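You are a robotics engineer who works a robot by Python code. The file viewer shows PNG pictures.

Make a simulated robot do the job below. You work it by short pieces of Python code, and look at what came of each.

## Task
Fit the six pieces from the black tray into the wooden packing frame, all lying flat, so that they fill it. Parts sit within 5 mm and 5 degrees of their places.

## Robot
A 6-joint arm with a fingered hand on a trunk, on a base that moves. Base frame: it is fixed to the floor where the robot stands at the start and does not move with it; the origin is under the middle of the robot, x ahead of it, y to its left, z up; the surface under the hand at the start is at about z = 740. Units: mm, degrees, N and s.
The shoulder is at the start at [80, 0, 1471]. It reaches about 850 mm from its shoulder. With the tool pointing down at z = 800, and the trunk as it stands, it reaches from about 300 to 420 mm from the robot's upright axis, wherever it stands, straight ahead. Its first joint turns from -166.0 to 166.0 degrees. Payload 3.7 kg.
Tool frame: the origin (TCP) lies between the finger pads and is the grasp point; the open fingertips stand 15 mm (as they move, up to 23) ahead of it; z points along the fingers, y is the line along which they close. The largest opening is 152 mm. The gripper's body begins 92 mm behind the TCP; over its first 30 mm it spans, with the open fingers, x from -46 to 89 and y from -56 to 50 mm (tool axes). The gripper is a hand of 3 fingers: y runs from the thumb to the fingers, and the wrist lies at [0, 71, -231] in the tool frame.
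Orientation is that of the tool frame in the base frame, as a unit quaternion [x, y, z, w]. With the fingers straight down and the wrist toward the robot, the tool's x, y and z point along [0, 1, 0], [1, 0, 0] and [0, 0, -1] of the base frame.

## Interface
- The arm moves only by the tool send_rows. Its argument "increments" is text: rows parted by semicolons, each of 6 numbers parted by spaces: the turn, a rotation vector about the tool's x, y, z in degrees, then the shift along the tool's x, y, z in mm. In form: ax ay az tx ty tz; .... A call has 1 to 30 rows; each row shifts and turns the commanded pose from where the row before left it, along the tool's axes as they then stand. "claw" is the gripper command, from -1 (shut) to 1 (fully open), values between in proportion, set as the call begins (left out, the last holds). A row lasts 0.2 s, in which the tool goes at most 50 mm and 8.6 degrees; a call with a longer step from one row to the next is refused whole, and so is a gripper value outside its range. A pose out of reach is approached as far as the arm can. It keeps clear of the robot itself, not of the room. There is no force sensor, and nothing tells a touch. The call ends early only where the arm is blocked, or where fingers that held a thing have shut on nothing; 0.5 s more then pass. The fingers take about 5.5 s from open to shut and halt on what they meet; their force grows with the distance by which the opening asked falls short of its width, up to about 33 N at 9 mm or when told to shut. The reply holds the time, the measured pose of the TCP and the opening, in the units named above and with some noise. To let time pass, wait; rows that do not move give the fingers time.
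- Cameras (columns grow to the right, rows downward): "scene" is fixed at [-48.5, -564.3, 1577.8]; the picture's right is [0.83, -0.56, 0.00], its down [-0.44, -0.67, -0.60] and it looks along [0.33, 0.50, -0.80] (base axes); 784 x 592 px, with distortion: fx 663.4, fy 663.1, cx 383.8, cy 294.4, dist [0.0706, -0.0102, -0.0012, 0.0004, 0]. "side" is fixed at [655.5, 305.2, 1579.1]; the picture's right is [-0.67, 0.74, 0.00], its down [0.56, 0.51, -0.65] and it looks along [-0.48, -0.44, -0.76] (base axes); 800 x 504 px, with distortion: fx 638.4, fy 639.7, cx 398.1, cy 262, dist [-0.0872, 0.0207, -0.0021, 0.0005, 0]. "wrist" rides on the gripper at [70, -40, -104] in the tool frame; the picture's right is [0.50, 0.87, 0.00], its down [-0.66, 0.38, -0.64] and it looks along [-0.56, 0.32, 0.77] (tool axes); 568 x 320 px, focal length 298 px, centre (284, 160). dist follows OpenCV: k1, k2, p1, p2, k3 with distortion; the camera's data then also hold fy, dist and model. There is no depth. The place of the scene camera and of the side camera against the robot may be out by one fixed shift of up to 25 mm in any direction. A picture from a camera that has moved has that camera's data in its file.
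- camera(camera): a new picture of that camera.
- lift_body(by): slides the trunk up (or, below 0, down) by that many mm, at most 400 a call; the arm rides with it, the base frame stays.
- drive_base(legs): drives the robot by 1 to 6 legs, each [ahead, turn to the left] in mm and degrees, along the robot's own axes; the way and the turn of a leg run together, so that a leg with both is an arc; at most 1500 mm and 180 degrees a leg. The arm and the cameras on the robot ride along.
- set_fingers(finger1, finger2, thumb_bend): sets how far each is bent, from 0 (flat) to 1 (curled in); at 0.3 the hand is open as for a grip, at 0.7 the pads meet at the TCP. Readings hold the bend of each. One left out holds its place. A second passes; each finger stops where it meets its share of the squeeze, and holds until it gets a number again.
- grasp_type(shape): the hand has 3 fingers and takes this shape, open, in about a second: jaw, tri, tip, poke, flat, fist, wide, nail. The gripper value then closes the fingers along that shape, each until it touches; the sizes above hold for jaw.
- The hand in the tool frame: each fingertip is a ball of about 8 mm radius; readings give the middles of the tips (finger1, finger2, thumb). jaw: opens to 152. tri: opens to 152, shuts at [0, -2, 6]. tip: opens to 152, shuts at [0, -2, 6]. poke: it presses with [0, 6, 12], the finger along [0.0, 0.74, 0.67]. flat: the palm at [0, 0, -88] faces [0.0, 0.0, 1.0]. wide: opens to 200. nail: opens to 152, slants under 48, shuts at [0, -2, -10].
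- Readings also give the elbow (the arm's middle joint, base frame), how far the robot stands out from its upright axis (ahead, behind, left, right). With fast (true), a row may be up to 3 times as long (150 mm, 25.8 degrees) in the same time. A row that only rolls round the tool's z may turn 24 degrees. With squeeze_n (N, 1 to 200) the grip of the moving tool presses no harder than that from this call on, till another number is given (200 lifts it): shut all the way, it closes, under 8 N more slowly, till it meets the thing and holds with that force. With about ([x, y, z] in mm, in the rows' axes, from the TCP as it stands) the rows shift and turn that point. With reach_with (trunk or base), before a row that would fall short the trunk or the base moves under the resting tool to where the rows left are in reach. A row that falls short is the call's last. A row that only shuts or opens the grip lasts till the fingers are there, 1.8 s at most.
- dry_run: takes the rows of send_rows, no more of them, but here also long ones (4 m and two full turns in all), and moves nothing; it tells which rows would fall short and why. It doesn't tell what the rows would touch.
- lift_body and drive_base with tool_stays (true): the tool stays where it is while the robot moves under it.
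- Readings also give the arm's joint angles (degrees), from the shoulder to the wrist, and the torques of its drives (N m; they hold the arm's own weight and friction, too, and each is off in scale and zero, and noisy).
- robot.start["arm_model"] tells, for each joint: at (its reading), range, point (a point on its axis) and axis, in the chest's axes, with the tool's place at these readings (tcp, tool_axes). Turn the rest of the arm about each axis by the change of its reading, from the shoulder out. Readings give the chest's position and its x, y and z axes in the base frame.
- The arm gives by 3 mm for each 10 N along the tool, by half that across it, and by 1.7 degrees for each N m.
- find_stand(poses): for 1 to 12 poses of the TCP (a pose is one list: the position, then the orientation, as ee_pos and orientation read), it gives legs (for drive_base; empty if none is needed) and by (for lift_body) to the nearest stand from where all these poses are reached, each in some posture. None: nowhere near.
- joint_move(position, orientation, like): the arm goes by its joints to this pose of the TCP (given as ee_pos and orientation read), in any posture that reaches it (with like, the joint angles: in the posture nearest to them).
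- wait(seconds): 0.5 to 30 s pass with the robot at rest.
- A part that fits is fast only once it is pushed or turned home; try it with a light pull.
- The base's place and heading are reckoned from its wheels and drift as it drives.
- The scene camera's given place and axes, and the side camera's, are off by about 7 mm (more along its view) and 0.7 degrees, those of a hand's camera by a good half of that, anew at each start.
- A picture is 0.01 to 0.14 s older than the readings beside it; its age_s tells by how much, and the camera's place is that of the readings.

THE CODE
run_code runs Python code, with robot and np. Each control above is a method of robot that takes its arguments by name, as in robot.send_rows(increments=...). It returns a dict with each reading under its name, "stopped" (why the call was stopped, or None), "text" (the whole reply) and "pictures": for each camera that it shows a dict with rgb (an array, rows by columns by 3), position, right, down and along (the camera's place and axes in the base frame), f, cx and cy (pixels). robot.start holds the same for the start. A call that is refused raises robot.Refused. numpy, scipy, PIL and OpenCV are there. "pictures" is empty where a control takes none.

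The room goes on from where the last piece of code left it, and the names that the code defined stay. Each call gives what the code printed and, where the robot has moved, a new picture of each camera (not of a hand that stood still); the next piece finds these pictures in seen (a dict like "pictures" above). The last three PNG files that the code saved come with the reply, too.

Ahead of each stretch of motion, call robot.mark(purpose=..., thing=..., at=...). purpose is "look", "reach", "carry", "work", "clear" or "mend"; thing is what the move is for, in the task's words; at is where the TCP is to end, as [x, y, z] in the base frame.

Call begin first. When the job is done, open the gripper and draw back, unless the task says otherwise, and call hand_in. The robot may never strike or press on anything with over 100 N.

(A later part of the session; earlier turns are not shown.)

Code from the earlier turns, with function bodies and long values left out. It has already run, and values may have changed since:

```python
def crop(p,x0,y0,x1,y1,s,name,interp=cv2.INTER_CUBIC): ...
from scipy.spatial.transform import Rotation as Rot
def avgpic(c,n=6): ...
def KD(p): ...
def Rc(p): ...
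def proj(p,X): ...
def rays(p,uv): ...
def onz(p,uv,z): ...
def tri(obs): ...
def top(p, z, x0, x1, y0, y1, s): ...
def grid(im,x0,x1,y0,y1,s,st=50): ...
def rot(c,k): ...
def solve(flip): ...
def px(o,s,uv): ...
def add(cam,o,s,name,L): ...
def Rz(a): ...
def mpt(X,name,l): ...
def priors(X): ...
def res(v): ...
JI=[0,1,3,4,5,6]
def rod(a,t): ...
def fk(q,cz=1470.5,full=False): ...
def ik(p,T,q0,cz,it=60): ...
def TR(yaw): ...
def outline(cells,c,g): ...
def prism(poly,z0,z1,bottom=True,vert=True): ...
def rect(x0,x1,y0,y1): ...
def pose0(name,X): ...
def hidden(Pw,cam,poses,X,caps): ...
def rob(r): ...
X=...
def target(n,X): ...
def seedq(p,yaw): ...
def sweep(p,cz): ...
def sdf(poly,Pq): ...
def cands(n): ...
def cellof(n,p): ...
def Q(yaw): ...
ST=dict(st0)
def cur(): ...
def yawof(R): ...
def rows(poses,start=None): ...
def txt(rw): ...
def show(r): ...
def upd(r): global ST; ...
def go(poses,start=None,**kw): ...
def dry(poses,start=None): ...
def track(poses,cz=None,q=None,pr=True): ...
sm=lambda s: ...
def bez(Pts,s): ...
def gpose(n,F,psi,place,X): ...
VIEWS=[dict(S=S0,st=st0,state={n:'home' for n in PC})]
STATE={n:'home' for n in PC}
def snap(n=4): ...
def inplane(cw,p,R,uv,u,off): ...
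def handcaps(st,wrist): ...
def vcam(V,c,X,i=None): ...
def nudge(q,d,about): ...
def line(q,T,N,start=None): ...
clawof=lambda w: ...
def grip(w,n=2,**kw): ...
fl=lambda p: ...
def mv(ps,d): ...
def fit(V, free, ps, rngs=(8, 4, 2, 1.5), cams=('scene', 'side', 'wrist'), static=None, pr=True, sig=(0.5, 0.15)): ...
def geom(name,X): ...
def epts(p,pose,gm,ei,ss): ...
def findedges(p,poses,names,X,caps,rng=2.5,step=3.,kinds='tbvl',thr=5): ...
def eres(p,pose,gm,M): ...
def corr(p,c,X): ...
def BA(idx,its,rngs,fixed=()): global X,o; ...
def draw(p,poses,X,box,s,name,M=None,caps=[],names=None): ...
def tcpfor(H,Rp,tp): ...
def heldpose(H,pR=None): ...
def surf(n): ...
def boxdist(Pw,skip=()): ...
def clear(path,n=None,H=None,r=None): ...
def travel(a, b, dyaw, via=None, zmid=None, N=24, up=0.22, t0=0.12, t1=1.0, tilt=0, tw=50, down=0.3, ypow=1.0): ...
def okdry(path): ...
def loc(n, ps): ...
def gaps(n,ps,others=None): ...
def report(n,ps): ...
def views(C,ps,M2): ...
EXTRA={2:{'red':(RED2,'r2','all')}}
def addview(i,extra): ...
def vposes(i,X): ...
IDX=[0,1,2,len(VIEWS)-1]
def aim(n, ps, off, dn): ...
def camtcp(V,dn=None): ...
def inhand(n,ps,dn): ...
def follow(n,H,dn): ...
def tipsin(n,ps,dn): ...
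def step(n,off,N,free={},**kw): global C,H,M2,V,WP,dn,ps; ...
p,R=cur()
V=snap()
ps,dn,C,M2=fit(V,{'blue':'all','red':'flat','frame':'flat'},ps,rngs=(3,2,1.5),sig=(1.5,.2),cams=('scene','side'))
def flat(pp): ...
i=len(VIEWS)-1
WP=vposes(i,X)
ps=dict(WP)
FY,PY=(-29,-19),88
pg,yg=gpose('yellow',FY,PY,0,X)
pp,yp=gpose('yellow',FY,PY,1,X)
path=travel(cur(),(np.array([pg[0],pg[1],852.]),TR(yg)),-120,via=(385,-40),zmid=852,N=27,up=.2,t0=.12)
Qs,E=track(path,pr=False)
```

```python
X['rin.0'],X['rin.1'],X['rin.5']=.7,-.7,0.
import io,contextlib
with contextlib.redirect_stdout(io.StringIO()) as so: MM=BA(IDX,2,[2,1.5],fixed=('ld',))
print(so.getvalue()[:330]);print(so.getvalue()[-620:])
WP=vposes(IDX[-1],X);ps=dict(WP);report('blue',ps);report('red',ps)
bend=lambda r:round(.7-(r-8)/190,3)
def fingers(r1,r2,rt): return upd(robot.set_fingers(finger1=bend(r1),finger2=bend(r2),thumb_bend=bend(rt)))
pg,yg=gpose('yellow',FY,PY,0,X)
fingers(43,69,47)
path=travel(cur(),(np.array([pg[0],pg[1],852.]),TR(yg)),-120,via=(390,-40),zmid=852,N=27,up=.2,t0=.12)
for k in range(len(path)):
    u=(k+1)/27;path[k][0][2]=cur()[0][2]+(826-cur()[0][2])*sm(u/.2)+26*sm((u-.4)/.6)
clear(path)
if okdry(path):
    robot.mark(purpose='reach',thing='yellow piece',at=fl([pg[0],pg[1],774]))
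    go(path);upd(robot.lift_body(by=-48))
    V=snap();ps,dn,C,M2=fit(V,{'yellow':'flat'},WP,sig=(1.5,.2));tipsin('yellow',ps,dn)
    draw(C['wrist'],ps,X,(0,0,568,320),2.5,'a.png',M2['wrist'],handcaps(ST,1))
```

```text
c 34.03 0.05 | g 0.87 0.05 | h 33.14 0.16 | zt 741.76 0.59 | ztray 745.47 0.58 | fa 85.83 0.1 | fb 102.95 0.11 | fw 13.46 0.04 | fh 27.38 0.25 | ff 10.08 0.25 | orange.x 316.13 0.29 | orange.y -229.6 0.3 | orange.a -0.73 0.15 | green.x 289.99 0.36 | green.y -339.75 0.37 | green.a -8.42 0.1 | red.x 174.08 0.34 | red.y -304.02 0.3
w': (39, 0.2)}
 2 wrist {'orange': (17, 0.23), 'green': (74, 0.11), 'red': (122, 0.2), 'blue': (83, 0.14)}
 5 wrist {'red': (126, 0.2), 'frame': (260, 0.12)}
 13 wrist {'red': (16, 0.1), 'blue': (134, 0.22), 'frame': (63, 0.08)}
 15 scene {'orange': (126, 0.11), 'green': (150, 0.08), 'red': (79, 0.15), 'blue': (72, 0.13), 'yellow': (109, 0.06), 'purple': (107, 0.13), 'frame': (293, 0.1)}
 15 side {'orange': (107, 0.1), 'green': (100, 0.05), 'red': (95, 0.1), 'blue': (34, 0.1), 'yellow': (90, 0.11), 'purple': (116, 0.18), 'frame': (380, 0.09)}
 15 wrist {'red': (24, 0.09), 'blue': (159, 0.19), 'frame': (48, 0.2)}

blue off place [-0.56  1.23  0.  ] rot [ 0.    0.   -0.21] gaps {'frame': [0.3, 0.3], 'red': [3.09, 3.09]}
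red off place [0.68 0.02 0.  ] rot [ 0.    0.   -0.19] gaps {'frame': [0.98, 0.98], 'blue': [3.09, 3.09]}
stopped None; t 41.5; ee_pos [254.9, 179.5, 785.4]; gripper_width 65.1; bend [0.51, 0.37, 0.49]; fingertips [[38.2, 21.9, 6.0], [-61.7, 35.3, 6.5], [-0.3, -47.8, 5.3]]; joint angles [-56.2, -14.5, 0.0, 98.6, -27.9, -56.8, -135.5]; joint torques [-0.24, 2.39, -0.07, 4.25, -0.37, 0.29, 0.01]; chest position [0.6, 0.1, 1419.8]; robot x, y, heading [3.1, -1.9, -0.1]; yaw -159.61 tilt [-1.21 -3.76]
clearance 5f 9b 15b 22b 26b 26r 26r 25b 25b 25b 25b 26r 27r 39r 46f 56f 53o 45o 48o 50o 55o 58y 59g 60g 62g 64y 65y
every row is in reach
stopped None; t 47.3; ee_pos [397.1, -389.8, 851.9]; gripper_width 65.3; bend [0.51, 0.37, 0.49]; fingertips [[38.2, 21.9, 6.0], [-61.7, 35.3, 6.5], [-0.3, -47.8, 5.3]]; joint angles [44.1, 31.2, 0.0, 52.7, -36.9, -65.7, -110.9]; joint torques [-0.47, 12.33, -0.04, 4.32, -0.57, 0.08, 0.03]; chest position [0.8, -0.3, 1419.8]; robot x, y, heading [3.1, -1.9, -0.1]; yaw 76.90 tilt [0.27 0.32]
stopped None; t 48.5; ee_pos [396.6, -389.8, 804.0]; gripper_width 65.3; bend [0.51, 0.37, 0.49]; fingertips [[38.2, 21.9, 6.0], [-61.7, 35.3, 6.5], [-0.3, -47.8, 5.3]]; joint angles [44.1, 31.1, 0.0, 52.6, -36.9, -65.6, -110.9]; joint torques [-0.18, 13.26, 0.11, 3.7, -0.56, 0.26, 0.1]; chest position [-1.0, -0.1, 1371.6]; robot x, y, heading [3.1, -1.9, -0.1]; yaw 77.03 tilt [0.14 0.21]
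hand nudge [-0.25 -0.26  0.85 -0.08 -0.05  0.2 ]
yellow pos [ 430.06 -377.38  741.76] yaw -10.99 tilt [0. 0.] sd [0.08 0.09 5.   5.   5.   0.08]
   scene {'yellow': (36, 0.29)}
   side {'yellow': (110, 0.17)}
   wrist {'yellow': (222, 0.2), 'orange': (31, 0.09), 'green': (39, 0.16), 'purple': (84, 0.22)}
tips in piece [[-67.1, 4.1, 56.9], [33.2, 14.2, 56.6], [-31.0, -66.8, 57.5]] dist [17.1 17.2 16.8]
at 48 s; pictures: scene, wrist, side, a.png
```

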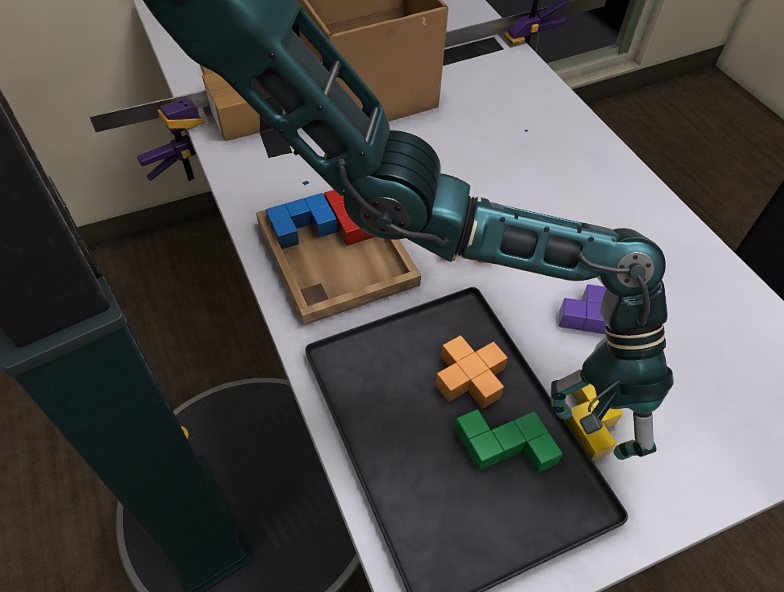

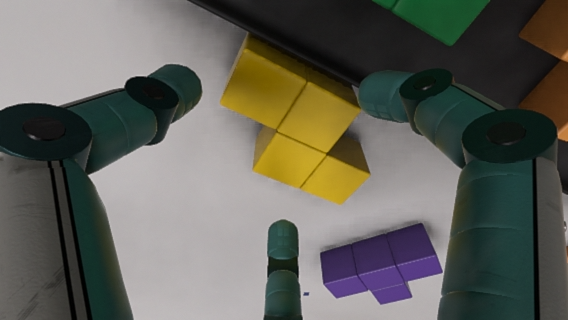

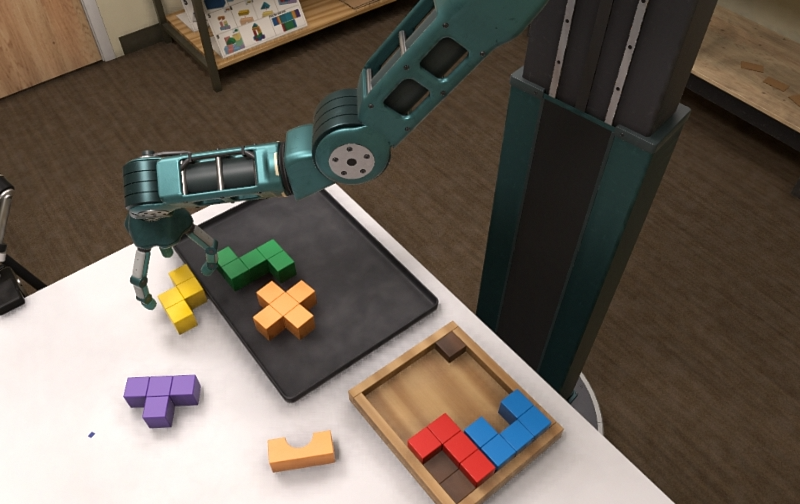

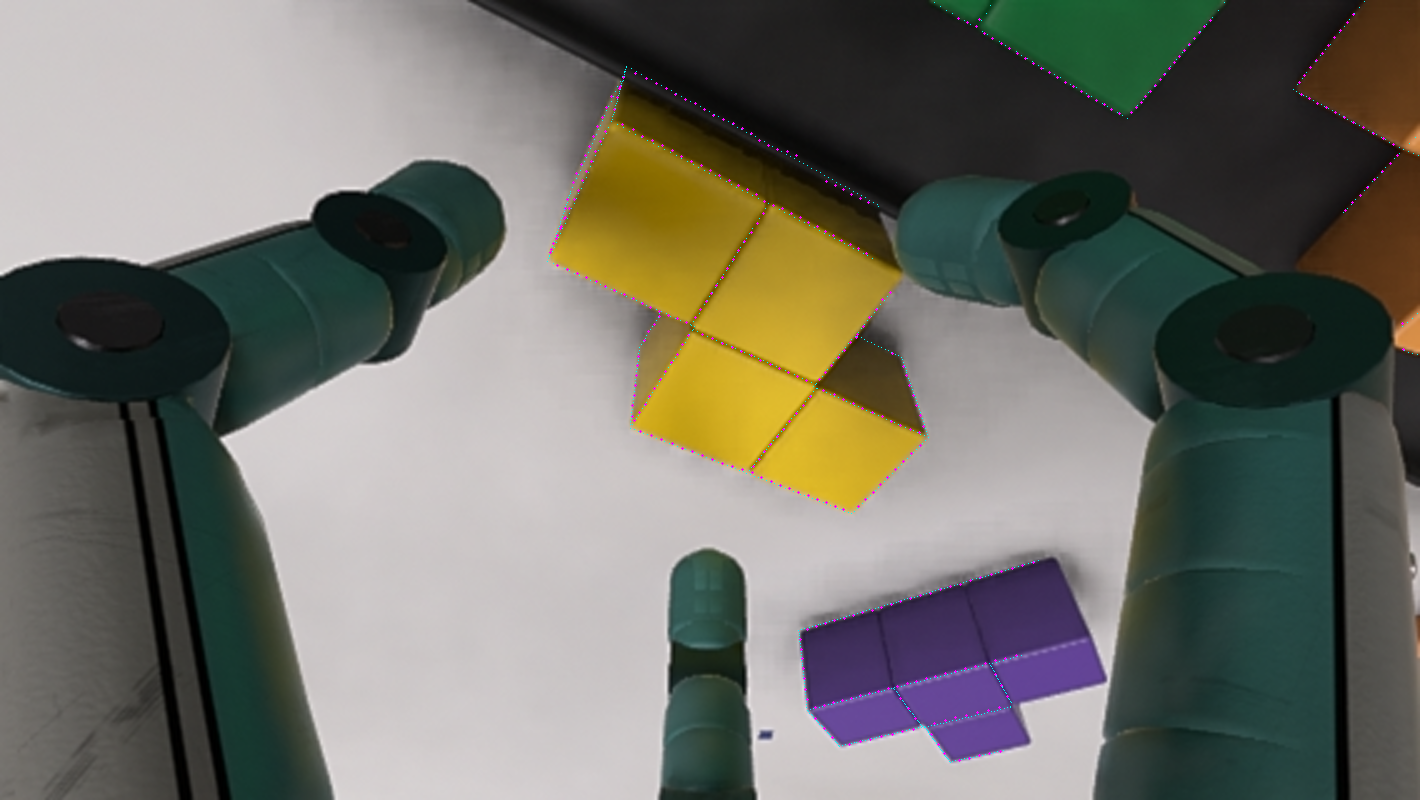

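```python
WP=dict(ps);p,R=cur()
go(line(p+[.2,0,-30.8],R,5));fingers(26,52.5,33.5)
V=snap();ps,dn,C,M2=fit(V,{'yellow':'all'},WP,rngs=(8,4,2,1.5),sig=(1.5,.2));tipsin('yellow',ps,dn)
draw(C['wrist'],ps,X,(60,0,510,320),3,'a.png',M2['wrist'],handcaps(ST,1));
```

```text
stopped None; t 49.9; ee_pos [397.2, -388.8, 771.6]; gripper_width 65.3; bend [0.51, 0.37, 0.49]; fingertips [[38.2, 21.9, 6.0], [-61.7, 35.3, 6.5], [-0.3, -47.8, 5.3]]; joint angles [44.0, 34.4, 0.0, 39.3, -40.3, -57.8, -103.8]; joint torques [-0.47, 13.47, -0.09, 3.67, -0.55, 0.17, 0.08]; chest position [-0.7, -0.3, 1371.6]; robot x, y, heading [3.1, -1.9, -0.1]; yaw 76.90 tilt [0.15 0.33]
stopped None; t 51.1; ee_pos [399.3, -390.4, 773.5]; gripper_width 45.4; bend [0.56, 0.45, 0.57]; fingertips [[29.7, 16.8, 8.3], [-49.5, 28.4, 6.4], [-0.7, -34.9, 7.4]]; joint angles [44.0, 34.4, 0.0, 39.4, -40.3, -57.9, -103.9]; joint torques [-0.49, 13.14, -0.06, 3.42, -0.31, 0.24, 0.18]; chest position [-1.1, 0.0, 1371.6]; robot x, y, heading [3.1, -1.9, -0.1]; yaw 77.03 tilt [0.03 0.23]
hand nudge [ 0.74  0.54  0.01 -0.16 -0.09  0.04]
yellow pos [ 428.55 -372.92  742.34] yaw -10.25 tilt [-0.94  0.33] sd [0.09 0.09 0.14 0.16 0.16 0.08]
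   scene {'yellow': (16, 0.27)}
   side {'yellow': (99, 0.14)}
   wrist {'yellow': (204, 0.14), 'orange': (10, 0.22), 'green': (80, 0.1), 'purple': (35, 0.13)}
tips in piece [[-55.9, -4.4, 23.9], [23.8, 3.6, 24.6], [-27.9, -57.4, 24.1]] dist [5.9 7.8 7.4]
at 51 s; pictures: scene, wrist, side, a.png
```

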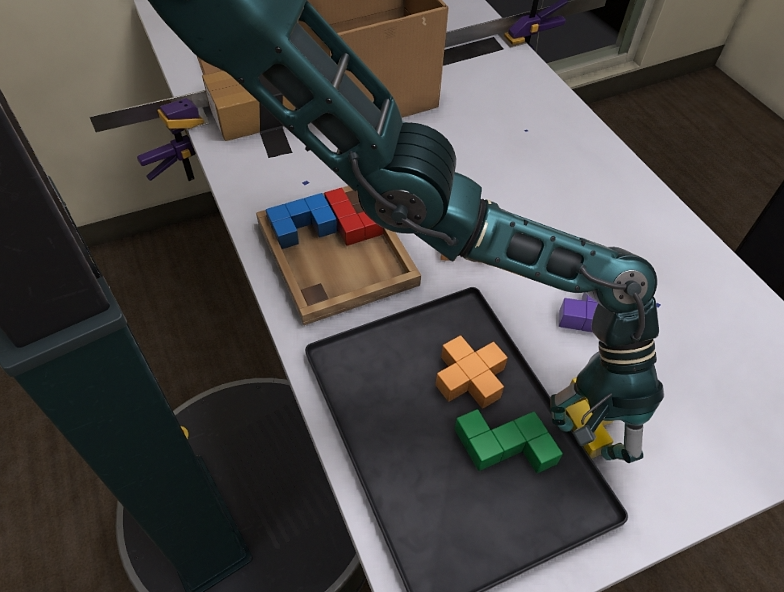

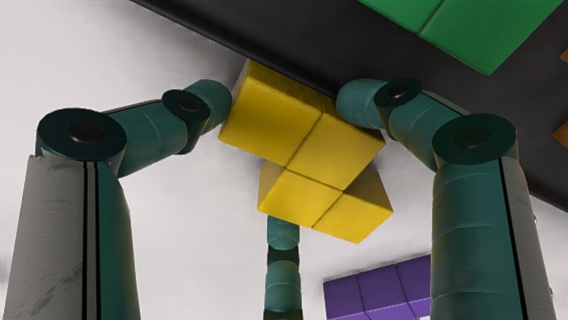

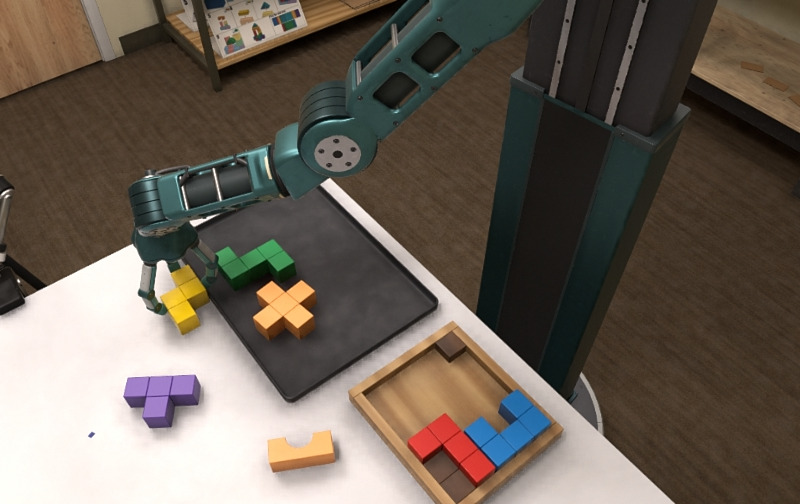

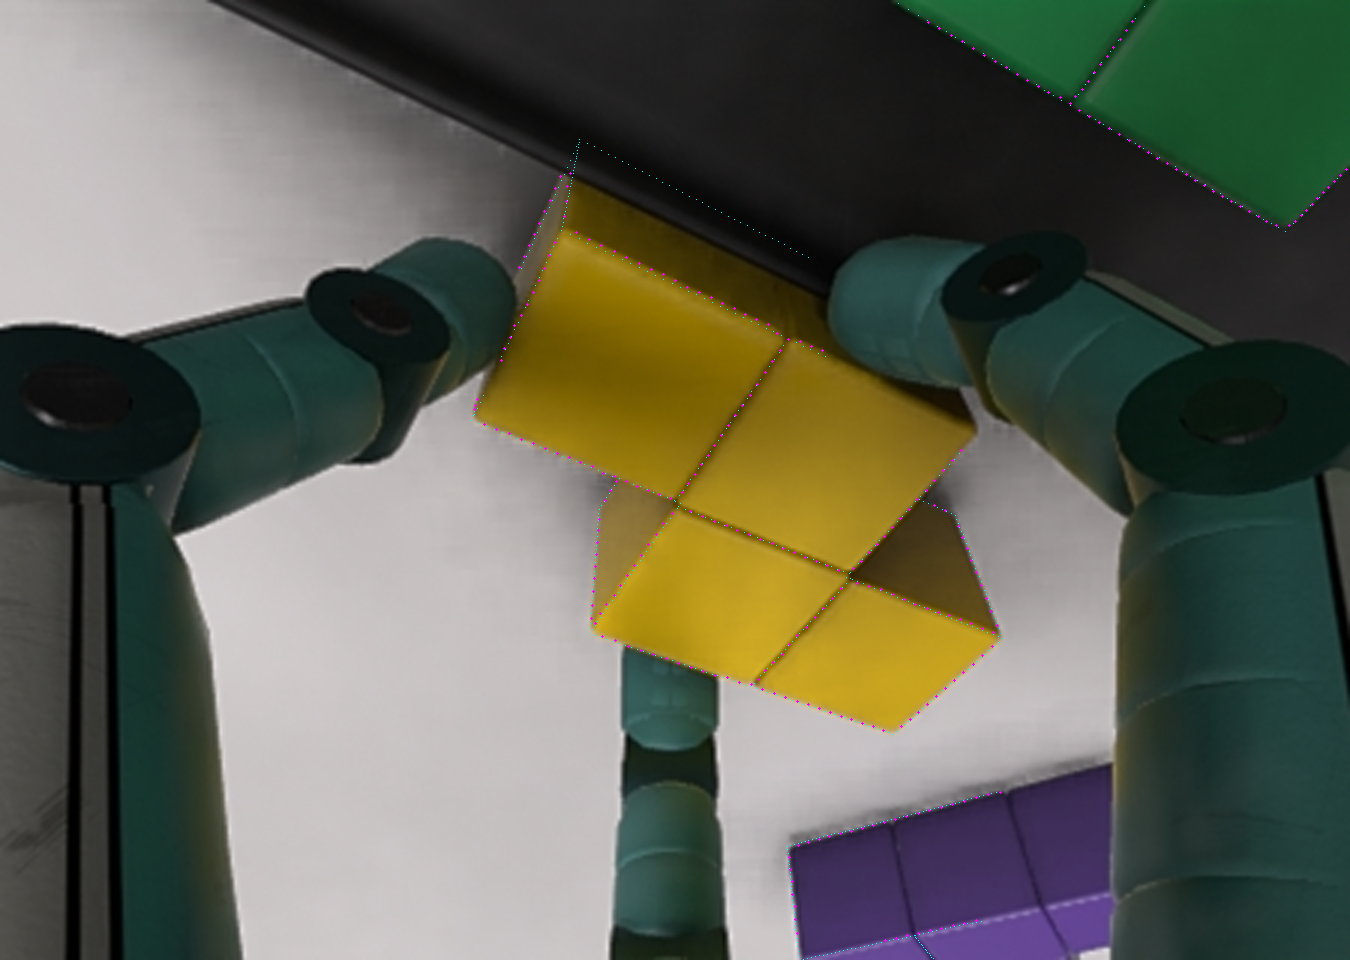

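```python
WP=dict(ps);H=inhand('yellow',ps,dn);at,tt=target('yellow',X)
robot.mark(purpose='carry',thing='yellow piece',at=fl(tcpfor(H,Rz(at),tt)[0]))
upd(robot.lift_body(by=25));STATE['yellow']='held'
def remeasure(n,free={},rngs=(8,4,2,1.5)):
    global V,ps,dn,C,M2,WP,H
    V=snap();WP[n]=follow(n,H,np.zeros(6))
    ps,dn,C,M2=fit(V,{n:'all',**free},WP,rngs=rngs,sig=(1.2,.2));tipsin(n,ps,dn)
    H2=inhand(n,ps,dn);print('slip',(H2[1]-H[1]).round(2),np.degrees(Rot.from_matrix(H2[0]@H[0].T).as_rotvec()).round(2));H=H2;WP=dict(ps)
remeasure('yellow')
```

```text
stopped None; t 52.1; ee_pos [396.4, -390.5, 797.5]; gripper_width 45.5; bend [0.56, 0.45, 0.55]; fingertips [[29.7, 16.8, 8.3], [-49.5, 28.4, 6.4], [0.0, -35.0, 6.7]]; joint angles [44.0, 34.4, 0.0, 39.1, -40.5, -57.6, -103.6]; joint torques [-0.18, 13.47, -0.07, 4.41, -0.48, 0.03, 0.04]; chest position [1.2, -0.9, 1398.2]; robot x, y, heading [3.1, -1.9, -0.1]; yaw 77.03 tilt [0.14 0.21]
hand nudge [ 0.57  0.47  1.29 -0.01 -0.06  0.07]
yellow pos [ 428.22 -373.5   765.96] yaw -10.36 tilt [-0.95  1.73] sd [0.09 0.09 0.13 0.15 0.15 0.07]
   scene {'yellow': (18, 0.21)}
   side {'yellow': (96, 0.14)}
   wrist {'yellow': (226, 0.16), 'orange': (46, 0.12), 'green': (47, 0.11), 'purple': (72, 0.22)}
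tips in piece [[-55.7, -4.5, 24.5], [24.0, 3.5, 25.0], [-28.3, -57.6, 23.9]] dist [5.7 8.  7.6]
slip [ 0.09 -0.6   0.43] [ 1.45 -0.34  0.06]
at 52 s; pictures: scene, wrist, side
```

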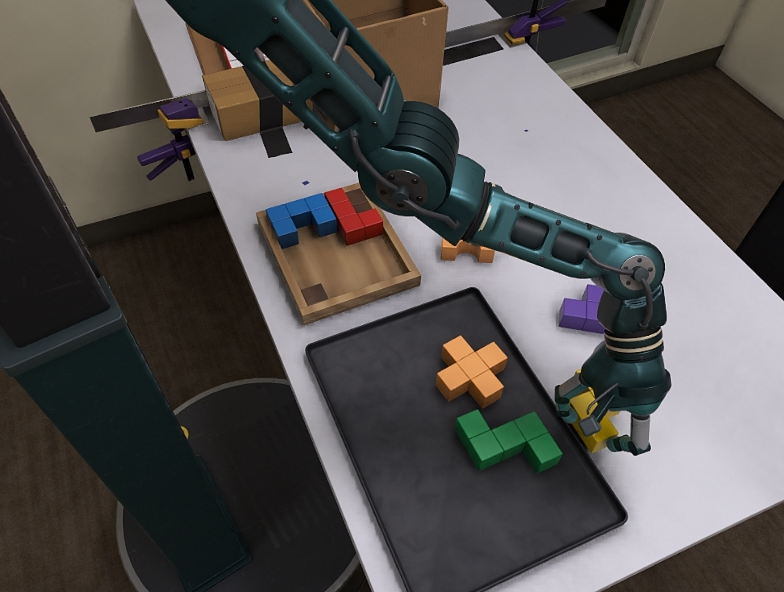

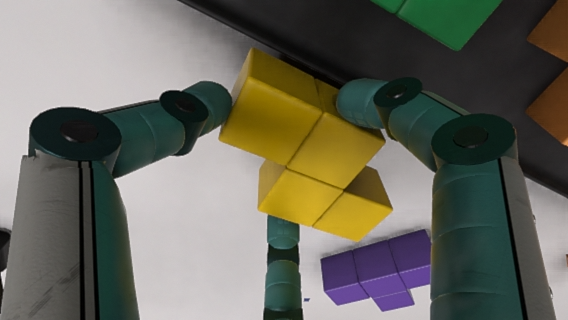

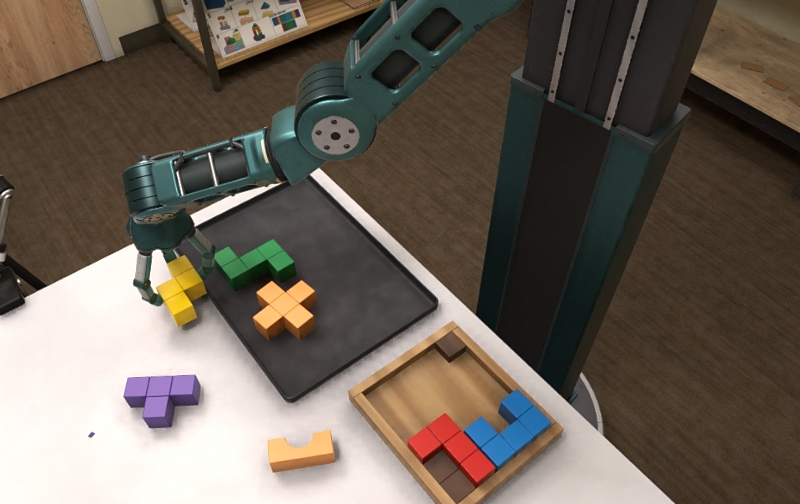

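```python
upd(robot.lift_body(by=78));remeasure('yellow',{'frame':'flat'})
Rf=WP['frame'][0]
hov=tcpfor(H,Rz(at),tt+Rf@[1,-39,27])
path=travel(cur(),hov,0,via=(290,-150),zmid=cur()[0][2],N=22,up=.2,t0=0,down=1.)
for k in range(len(path)):
    u=(k+1)/22;path[k][0][2]=cur()[0][2]+(hov[0][2]-cur()[0][2])*sm(u**1.3)
Qs,E=track(path,pr=False);print(Qs[::3][:,JI].round(),E.max());clear(path,'yellow',H)
if okdry(path):
    go(path);remeasure('yellow',{'frame':'flat'});report('yellow',ps);views(C,ps,M2)
```

```text
stopped None; t 53.6; ee_pos [397.1, -390.7, 874.9]; gripper_width 45.5; bend [0.56, 0.45, 0.55]; fingertips [[29.7, 16.8, 8.3], [-49.5, 28.4, 6.4], [0.0, -35.0, 6.7]]; joint angles [44.1, 34.5, 0.0, 39.0, -40.5, -57.5, -103.5]; joint torques [-0.16, 12.99, -0.25, 4.12, -0.42, 0.02, -0.01]; chest position [1.2, 0.1, 1476.2]; robot x, y, heading [3.1, -1.9, -0.1]; yaw 77.03 tilt [0.14 0.21]
hand nudge [ 0.54 -0.58  1.18 -0.09  0.04  0.02]
yellow pos [ 428.29 -373.7   843.92] yaw -10.32 tilt [-0.91  1.81] sd [0.1  0.14 0.16 0.13 0.15 0.08]
frame pos [275.02  80.24 741.76] yaw -9.51 tilt [0. 0.] sd [0.03 0.04 5.   5.   5.   0.03]
   scene {'yellow': (32, 0.18), 'frame': (374, 0.11)}
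   side {'yellow': (111, 0.12), 'frame': (582, 0.1)}
   wrist {'yellow': (227, 0.14), 'orange': (85, 0.09), 'purple': (32, 0.2)}
tips in piece [[-55.5, -4.4, 24.4], [24.1, 3.6, 24.8], [-28.2, -57.5, 23.8]] dist [5.5 8.1 7.5]
slip [ 0.1  -0.06 -0.16] [-0.03 -0.05 -0.04]
[[  44.   34.   40.  -40.  -58. -104.]
 [  42.   24.   58.  -38.  -65. -108.]
 [  37.   10.   77.  -37.  -73. -107.]
 [  27.   -3.   91.  -39.  -79. -100.]
 [  11.  -13.   97.  -39.  -87.  -85.]
 [ -11.  -18.   98.  -35.  -97.  -66.]
 [ -29.  -17.   95.  -28. -104.  -49.]
 [ -36.  -16.   93.  -25. -106.  -43.]] 0.03220261496763633
clearance 75g 72g 68g 64g 61g 59o 55o 52o 49o 46o 42o 44o 41f 36f 31f 27f 22f 16r 14f 12f 10f 8b
every row is in reach
stopped None; t 58.4; ee_pos [208.3, 47.2, 809.7]; gripper_width 45.5; bend [0.56, 0.45, 0.55]; fingertips [[29.7, 16.8, 8.3], [-49.5, 28.4, 6.4], [0.0, -35.0, 6.7]]; joint angles [-36.2, -16.2, 0.0, 92.7, -24.6, -106.5, -43.1]; joint torques [0.21, 1.14, -0.07, 3.68, -0.38, -0.39, -0.02]; chest position [1.1, 0.4, 1476.2]; robot x, y, heading [3.1, -1.9, -0.1]; yaw 77.92 tilt [-1.43  1.76]
hand nudge [ 0.6   0.39 -0.89 -0.02  0.13  0.14]
yellow pos [240.16  66.17 778.63] yaw -9.44 tilt [ 0.75 -0.05] sd [0.08 0.08 0.12 0.14 0.15 0.08]
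frame pos [275.02  80.23 741.76] yaw -9.51 tilt [0. 0.] sd [0.04 0.04 5.   5.   5.   0.03]
   scene {'yellow': (44, 0.14), 'frame': (305, 0.11)}
   side {'yellow': (88, 0.1), 'frame': (490, 0.11)}
   wrist {'yellow': (234, 0.14), 'frame': (215, 0.12), 'red': (73, 0.16), 'blue': (50, 0.1)}
tips in piece [[-55.6, -4.4, 24.3], [24.0, 3.6, 25.0], [-28.3, -57.5, 24.0]] dist [5.6 8.  7.5]
slip [0.   0.07 0.11] [-0.19  0.26  0.01]
yellow off place [  1.98 -36.65  26.78] rot [-0.07  0.75  0.07] gaps {'frame': [-0.84, -0.81], 'red': [34.33, 33.91], 'blue': [5.47, 5.42]}
at 58 s; pictures: scene, wrist, side, a.png, b.png, c.png
```

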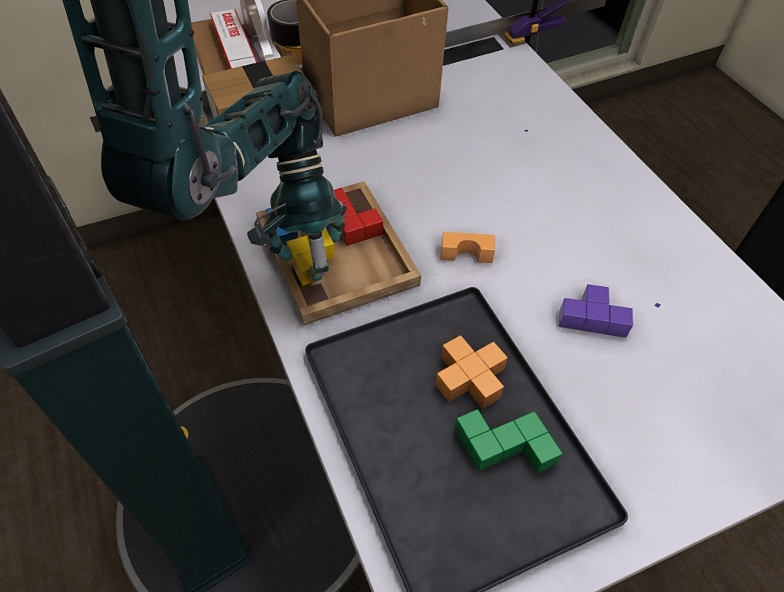

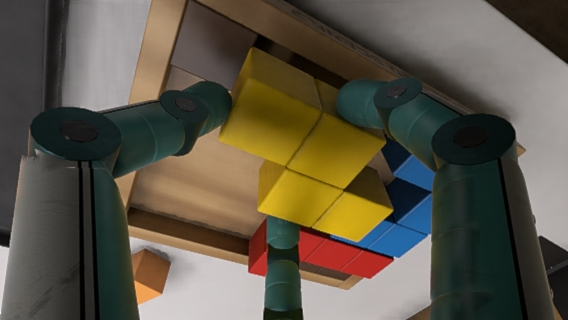

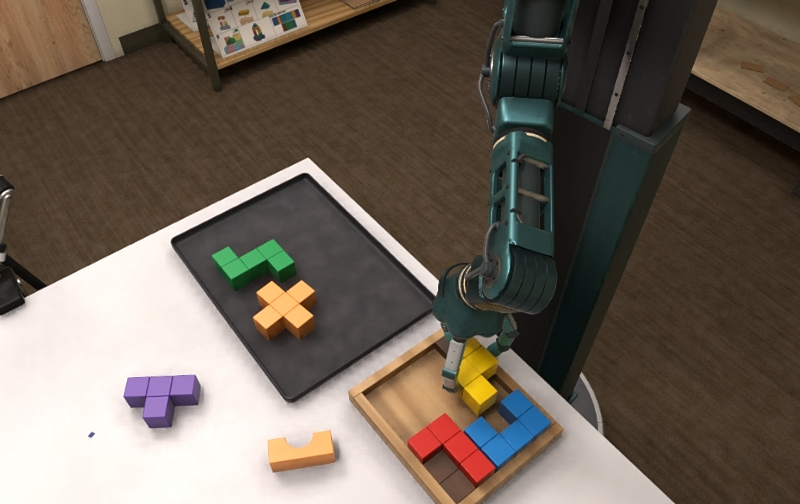

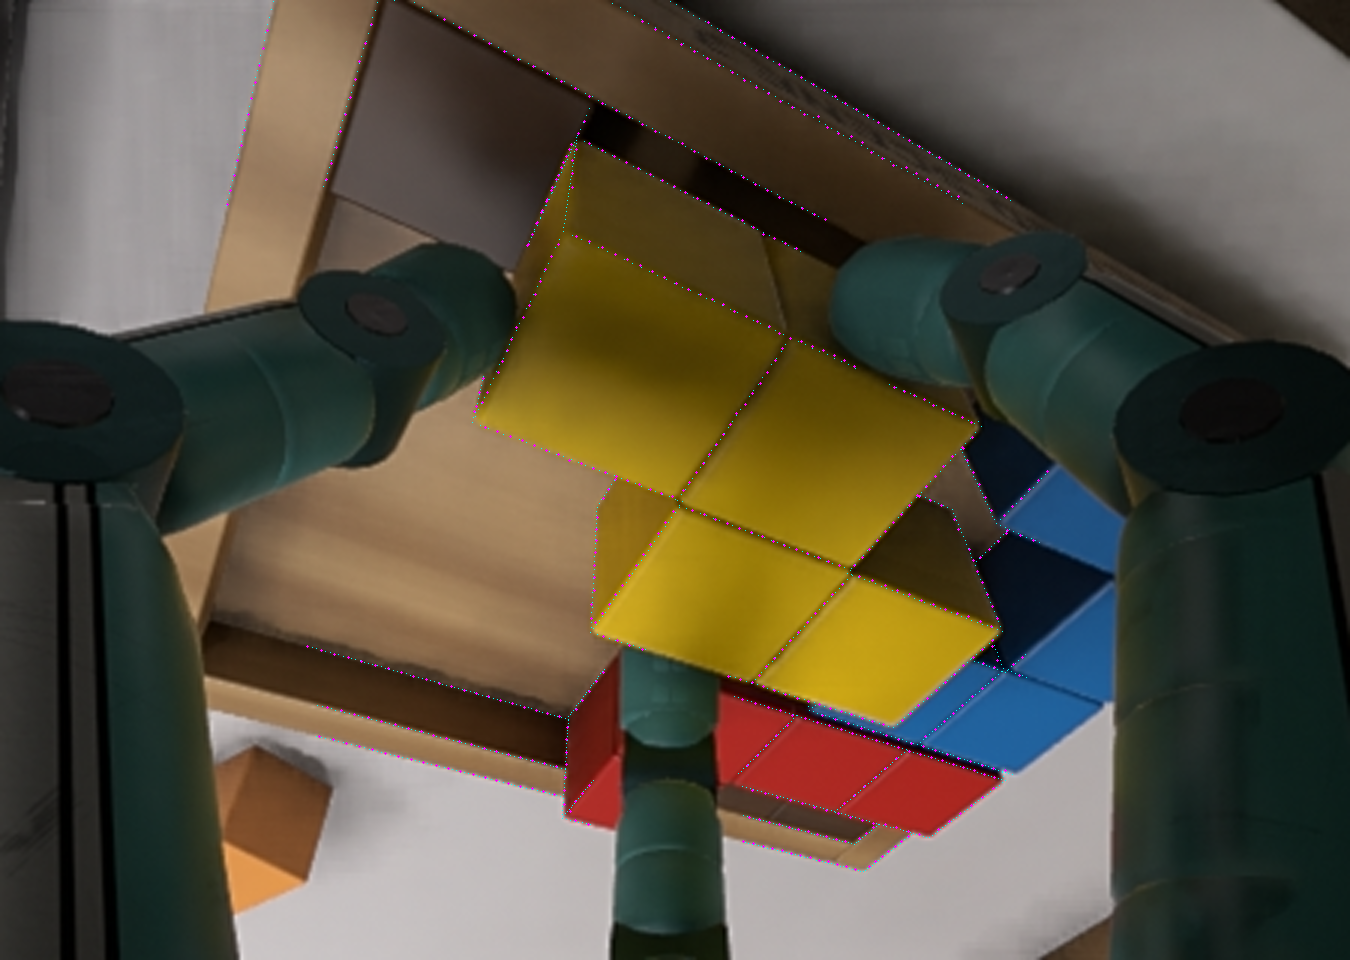

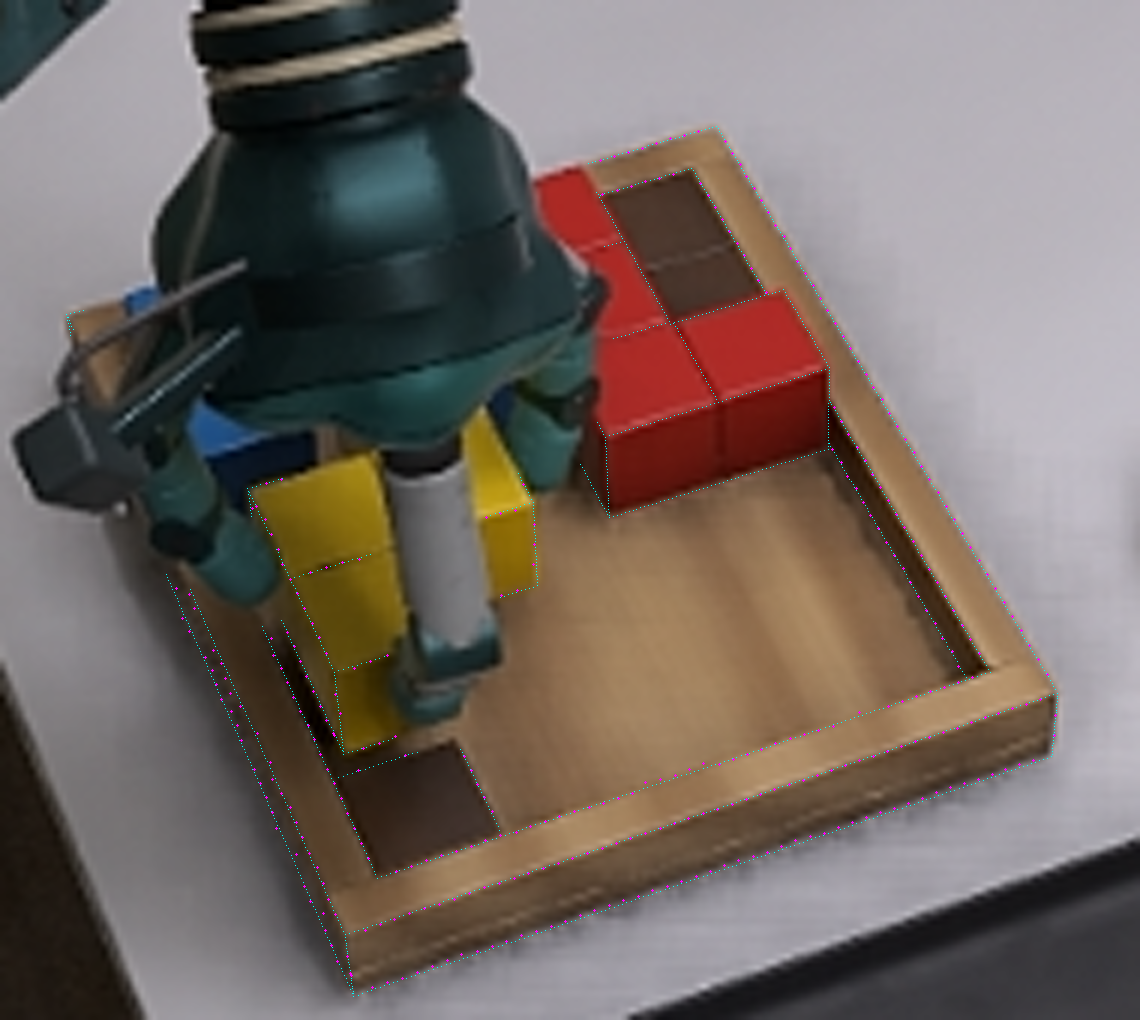

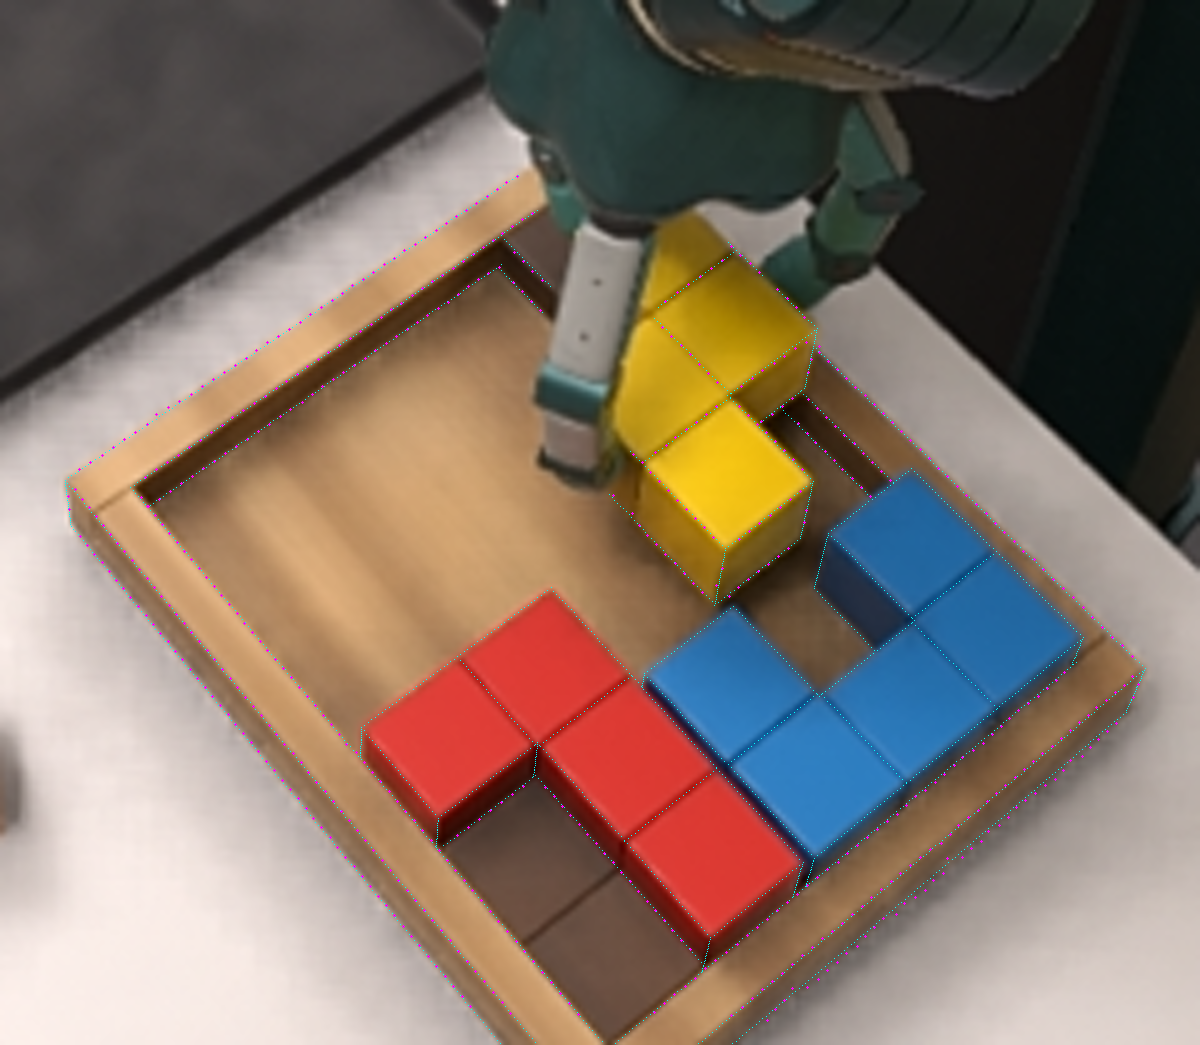

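```python
def steps(n,offs,free={},**kw):
    global V,ps,dn,C,M2,WP,H
    WP=dict(ps);H=inhand(n,ps,dn);e=np.r_[camtcp(V,dn)[0]-cur()[0],0,0,0]
    path=[aim(n,ps,np.array(o,float),e) for o in offs]
    go(path,**kw);V=snap();WP[n]=follow(n,H,np.zeros(6))
    ps,dn,C,M2=fit(V,{n:'all','frame':'flat',**free},WP,rngs=(6,3,2,1.5),sig=(1.2,.2));tipsin(n,ps,dn);report(n,ps)
    H2=inhand(n,ps,dn);print('slip',(H2[1]-H[1]).round(2),np.degrees(Rot.from_matrix(H2[0]@H[0].T).as_rotvec()).round(2))
steps('yellow',[(.8,-36.3,26),(-.3,-35.5,25),(-.6,-34,24),(-.6,-31,23),(-.6,-26,22),(-.6,-20,21.3),(-.6,-15,20.8),(-.6,-13,20.5)])
```

```text
stopped None; t 60.3; ee_pos [210.4, 70.2, 803.3]; gripper_width 45.5; bend [0.56, 0.45, 0.55]; fingertips [[29.7, 16.8, 8.3], [-49.5, 28.4, 6.4], [-0.3, -34.6, 4.6]]; joint angles [-42.2, -13.5, 0.0, 89.0, -22.0, -107.5, -36.7]; joint torques [0.2, 1.83, 0.05, 3.18, -0.27, -0.41, 0.01]; chest position [1.1, 0.4, 1476.2]; robot x, y, heading [3.1, -1.9, -0.1]; yaw 78.17 tilt [-0.66  1.45]
hand nudge [ 1.34  0.66  0.05 -0.13  0.16  0.03]
yellow pos [242.    89.39 772.32] yaw -9.42 tilt [-0.14  0.32] sd [0.08 0.08 0.11 0.15 0.16 0.09]
frame pos [275.02  80.23 741.76] yaw -9.50 tilt [0. 0.] sd [0.04 0.04 5.   5.   5.   0.03]
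   scene {'yellow': (42, 0.16), 'frame': (313, 0.11)}
   side {'yellow': (80, 0.08), 'frame': (485, 0.12)}
   wrist {'yellow': (213, 0.14), 'frame': (236, 0.27), 'red': (94, 0.14), 'blue': (61, 0.09)}
tips in piece [[-55.6, -4.4, 24.3], [24.0, 3.6, 24.9], [-27.9, -57.1, 26.1]] dist [5.6 8.  7.1]
yellow off place [ -0.04 -13.44  20.47] rot [-0.29 -0.19  0.09] gaps {'frame': [1.54, 1.48], 'red': [36.31, 36.42], 'blue': [1.08, 1.19]}
slip [-0.02 -0.03 -0.04] [ 0.06 -0.06 -0.  ]
at 60 s; pictures: scene, wrist, side
```

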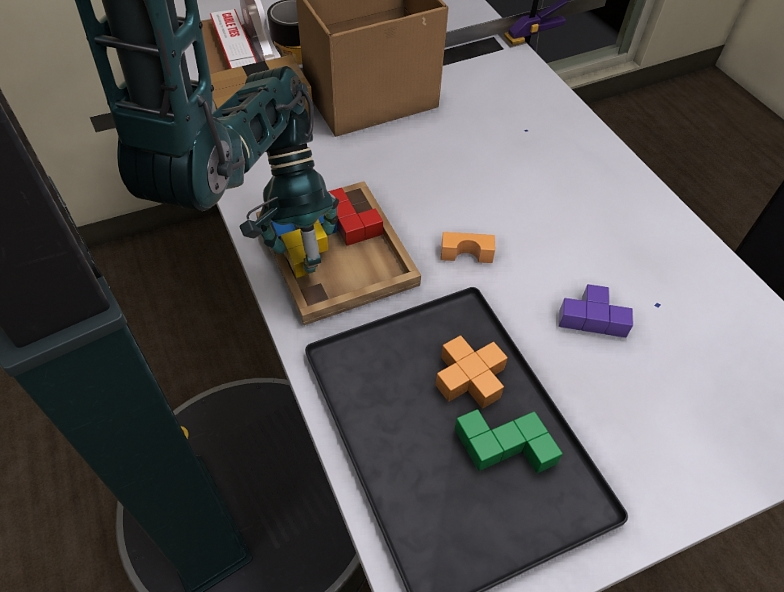

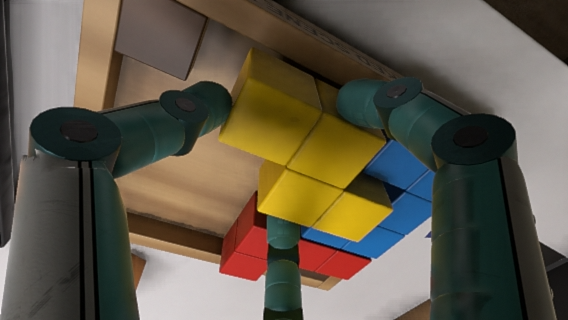

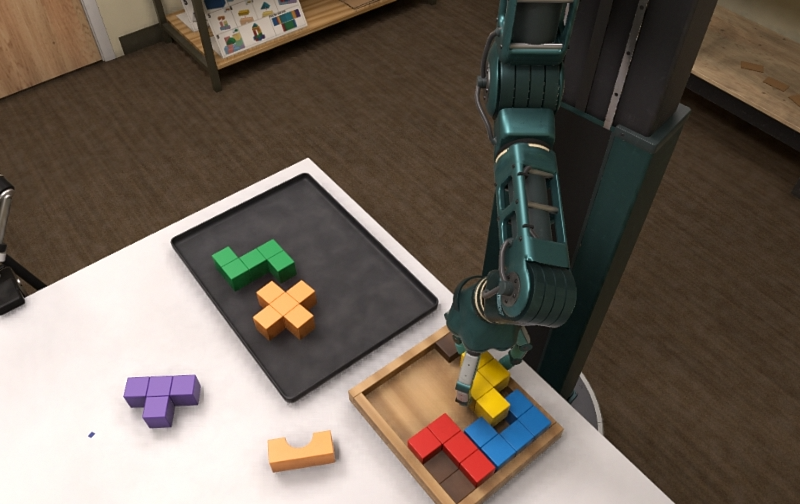

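```python
steps('yellow',[(-.1,-11.5,18.5),(-.3,-7.5,14),(-.5,-3,8.5),(-.6,0,4),(-.6,.8,2.)])
```

```text
stopped None; t 61.6; ee_pos [212.5, 85.1, 786.4]; gripper_width 45.5; bend [0.56, 0.45, 0.55]; fingertips [[29.7, 16.8, 8.3], [-49.5, 28.4, 6.4], [-0.3, -34.6, 4.6]]; joint angles [-44.2, -10.7, 0.0, 82.4, -20.0, -104.3, -33.5]; joint torques [0.19, 2.2, -0.07, 3.41, -0.26, -0.36, 0.07]; chest position [1.1, 0.5, 1476.2]; robot x, y, heading [3.1, -1.9, -0.1]; yaw 77.92 tilt [-0.58  2.14]
hand nudge [ 0.26  1.74  0.03 -0.24  0.19  0.03]
yellow pos [243.43 104.13 753.96] yaw -9.48 tilt [ 0.09 -0.33] sd [0.09 0.08 0.11 0.16 0.17 0.1 ]
frame pos [275.02  80.22 741.76] yaw -9.51 tilt [0. 0.] sd [0.04 0.04 5.   5.   5.   0.03]
   scene {'yellow': (29, 0.19), 'frame': (313, 0.1)}
   side {'yellow': (55, 0.08), 'frame': (476, 0.11)}
   wrist {'yellow': (182, 0.17), 'frame': (262, 0.23), 'red': (114, 0.15), 'blue': (77, 0.07)}
tips in piece [[-55.7, -4.4, 24.3], [24.0, 3.6, 24.9], [-27.9, -57.1, 26.1]] dist [5.7 8.  7.1]
yellow off place [-1.07  1.35  2.11] rot [0.31 0.14 0.03] gaps {'frame': [0.53, 0.57], 'red': [37.33, 37.26], 'blue': [1.29, 1.37]}
slip [-0.    0.02  0.  ] [-0.07  0.03  0.01]
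at 62 s; pictures: scene, wrist, side
```

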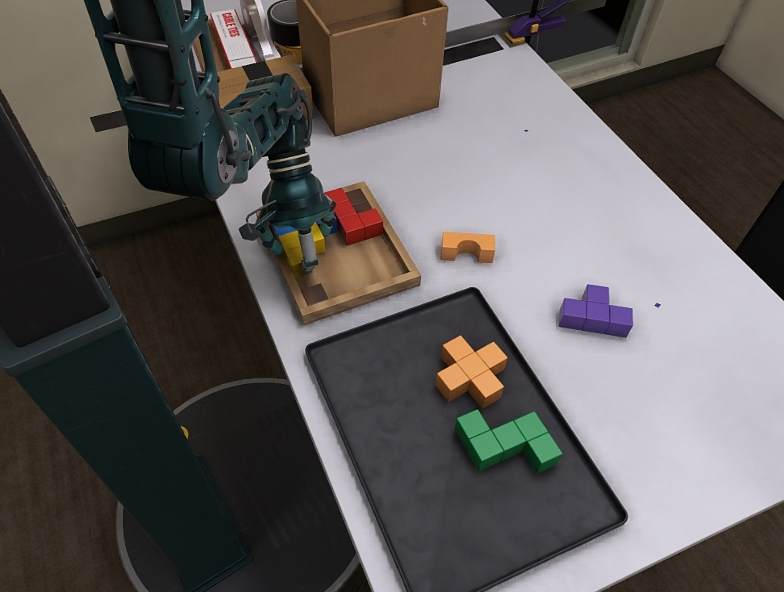

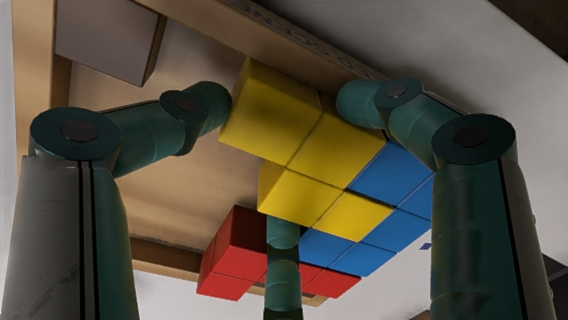

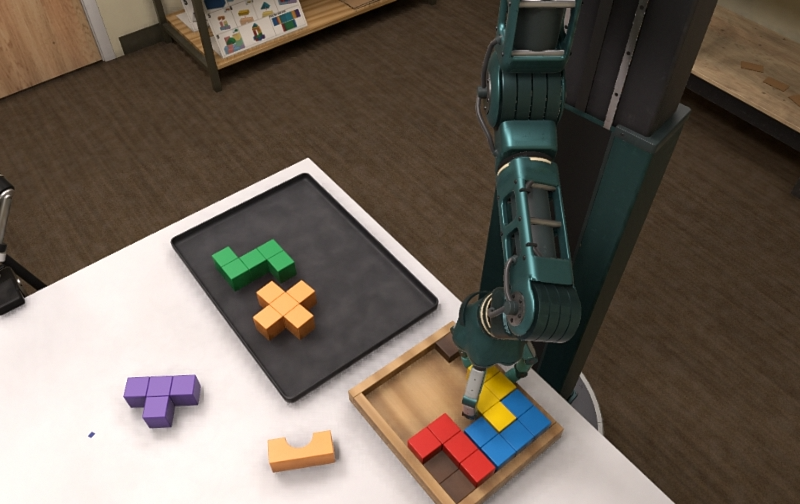

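```python
WP=dict(ps);p,R=cur()
robot.mark(purpose='clear',thing='yellow piece',at=fl(p+[0,0,30]))
fingers(40,61,40)
STATE['yellow']='in';V=snap();WP['yellow']=(WP['yellow'][0],WP['yellow'][1]-[0,0,1.7])
ps,dn,C,M2=fit(V,{'yellow':'all','frame':'flat'},WP,rngs=(6,3,2,1.5),sig=(1.2,.2));tipsin('yellow',ps,dn)
ps,dn,C,M2=fit(V,{'yellow':'all','blue':'flat','red':'flat','frame':'flat'},ps,rngs=(3,2,1.5),sig=(1.2,.2),pr=False)
for n in('yellow','blue','red'): report(n,ps)
draw(C['wrist'],ps,X,(60,0,510,320),3,'a.png',M2['wrist'],handcaps(ST,1));
```

```text
stopped None; t 62.6; ee_pos [212.5, 84.9, 786.4]; gripper_width 54.9; bend [0.53, 0.42, 0.54]; fingertips [[34.4, 19.7, 7.5], [-54.7, 31.1, 5.9], [0.1, -39.5, 6.0]]; joint angles [-44.1, -10.8, 0.0, 82.5, -19.9, -104.3, -33.5]; joint torques [-0.32, 1.86, 0.06, 3.02, -0.24, -0.52, 0.04]; chest position [1.1, 0.4, 1476.2]; robot x, y, heading [3.1, -1.9, -0.1]; yaw 77.92 tilt [-0.7   2.15]
hand nudge [ 0.27  1.7   0.08 -0.2   0.21  0.08]
yellow pos [243.62 104.55 752.03] yaw -9.38 tilt [0.27 0.03] sd [0.08 0.08 0.1  0.15 0.15 0.1 ]
frame pos [275.01  80.22 741.76] yaw -9.50 tilt [0. 0.] sd [0.04 0.04 5.   5.   5.   0.03]
   scene {'yellow': (37, 0.16), 'frame': (316, 0.1)}
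   side {'yellow': (61, 0.08), 'frame': (476, 0.11)}
   wrist {'yellow': (211, 0.16), 'frame': (233, 0.23), 'red': (115, 0.13), 'blue': (115, 0.15)}
tips in piece [[-60.4, -2.1, 27.1], [29.2, 5.2, 27.5], [-28.8, -62.8, 26.0]] dist [10.4 13.2 12.8]
yellow off place [-0.9   1.61  0.04] rot [-0.07  0.15  0.18] gaps {'frame': [0.66, 0.7], 'red': [37.27, 37.18], 'blue': [0.88, 0.84]}
blue off place [-0.76  0.77 -0.  ] rot [0.   0.   0.14] gaps {'frame': [0.81, 0.81], 'red': [3.06, 3.06], 'yellow': [0.88, 0.84]}
red off place [ 0.7  -0.11 -0.  ] rot [ 0.    0.   -0.07] gaps {'frame': [0.92, 0.92], 'blue': [3.07, 3.07], 'yellow': [37.27, 37.19]}
at 63 s; pictures: scene, wrist, side, a.png
```

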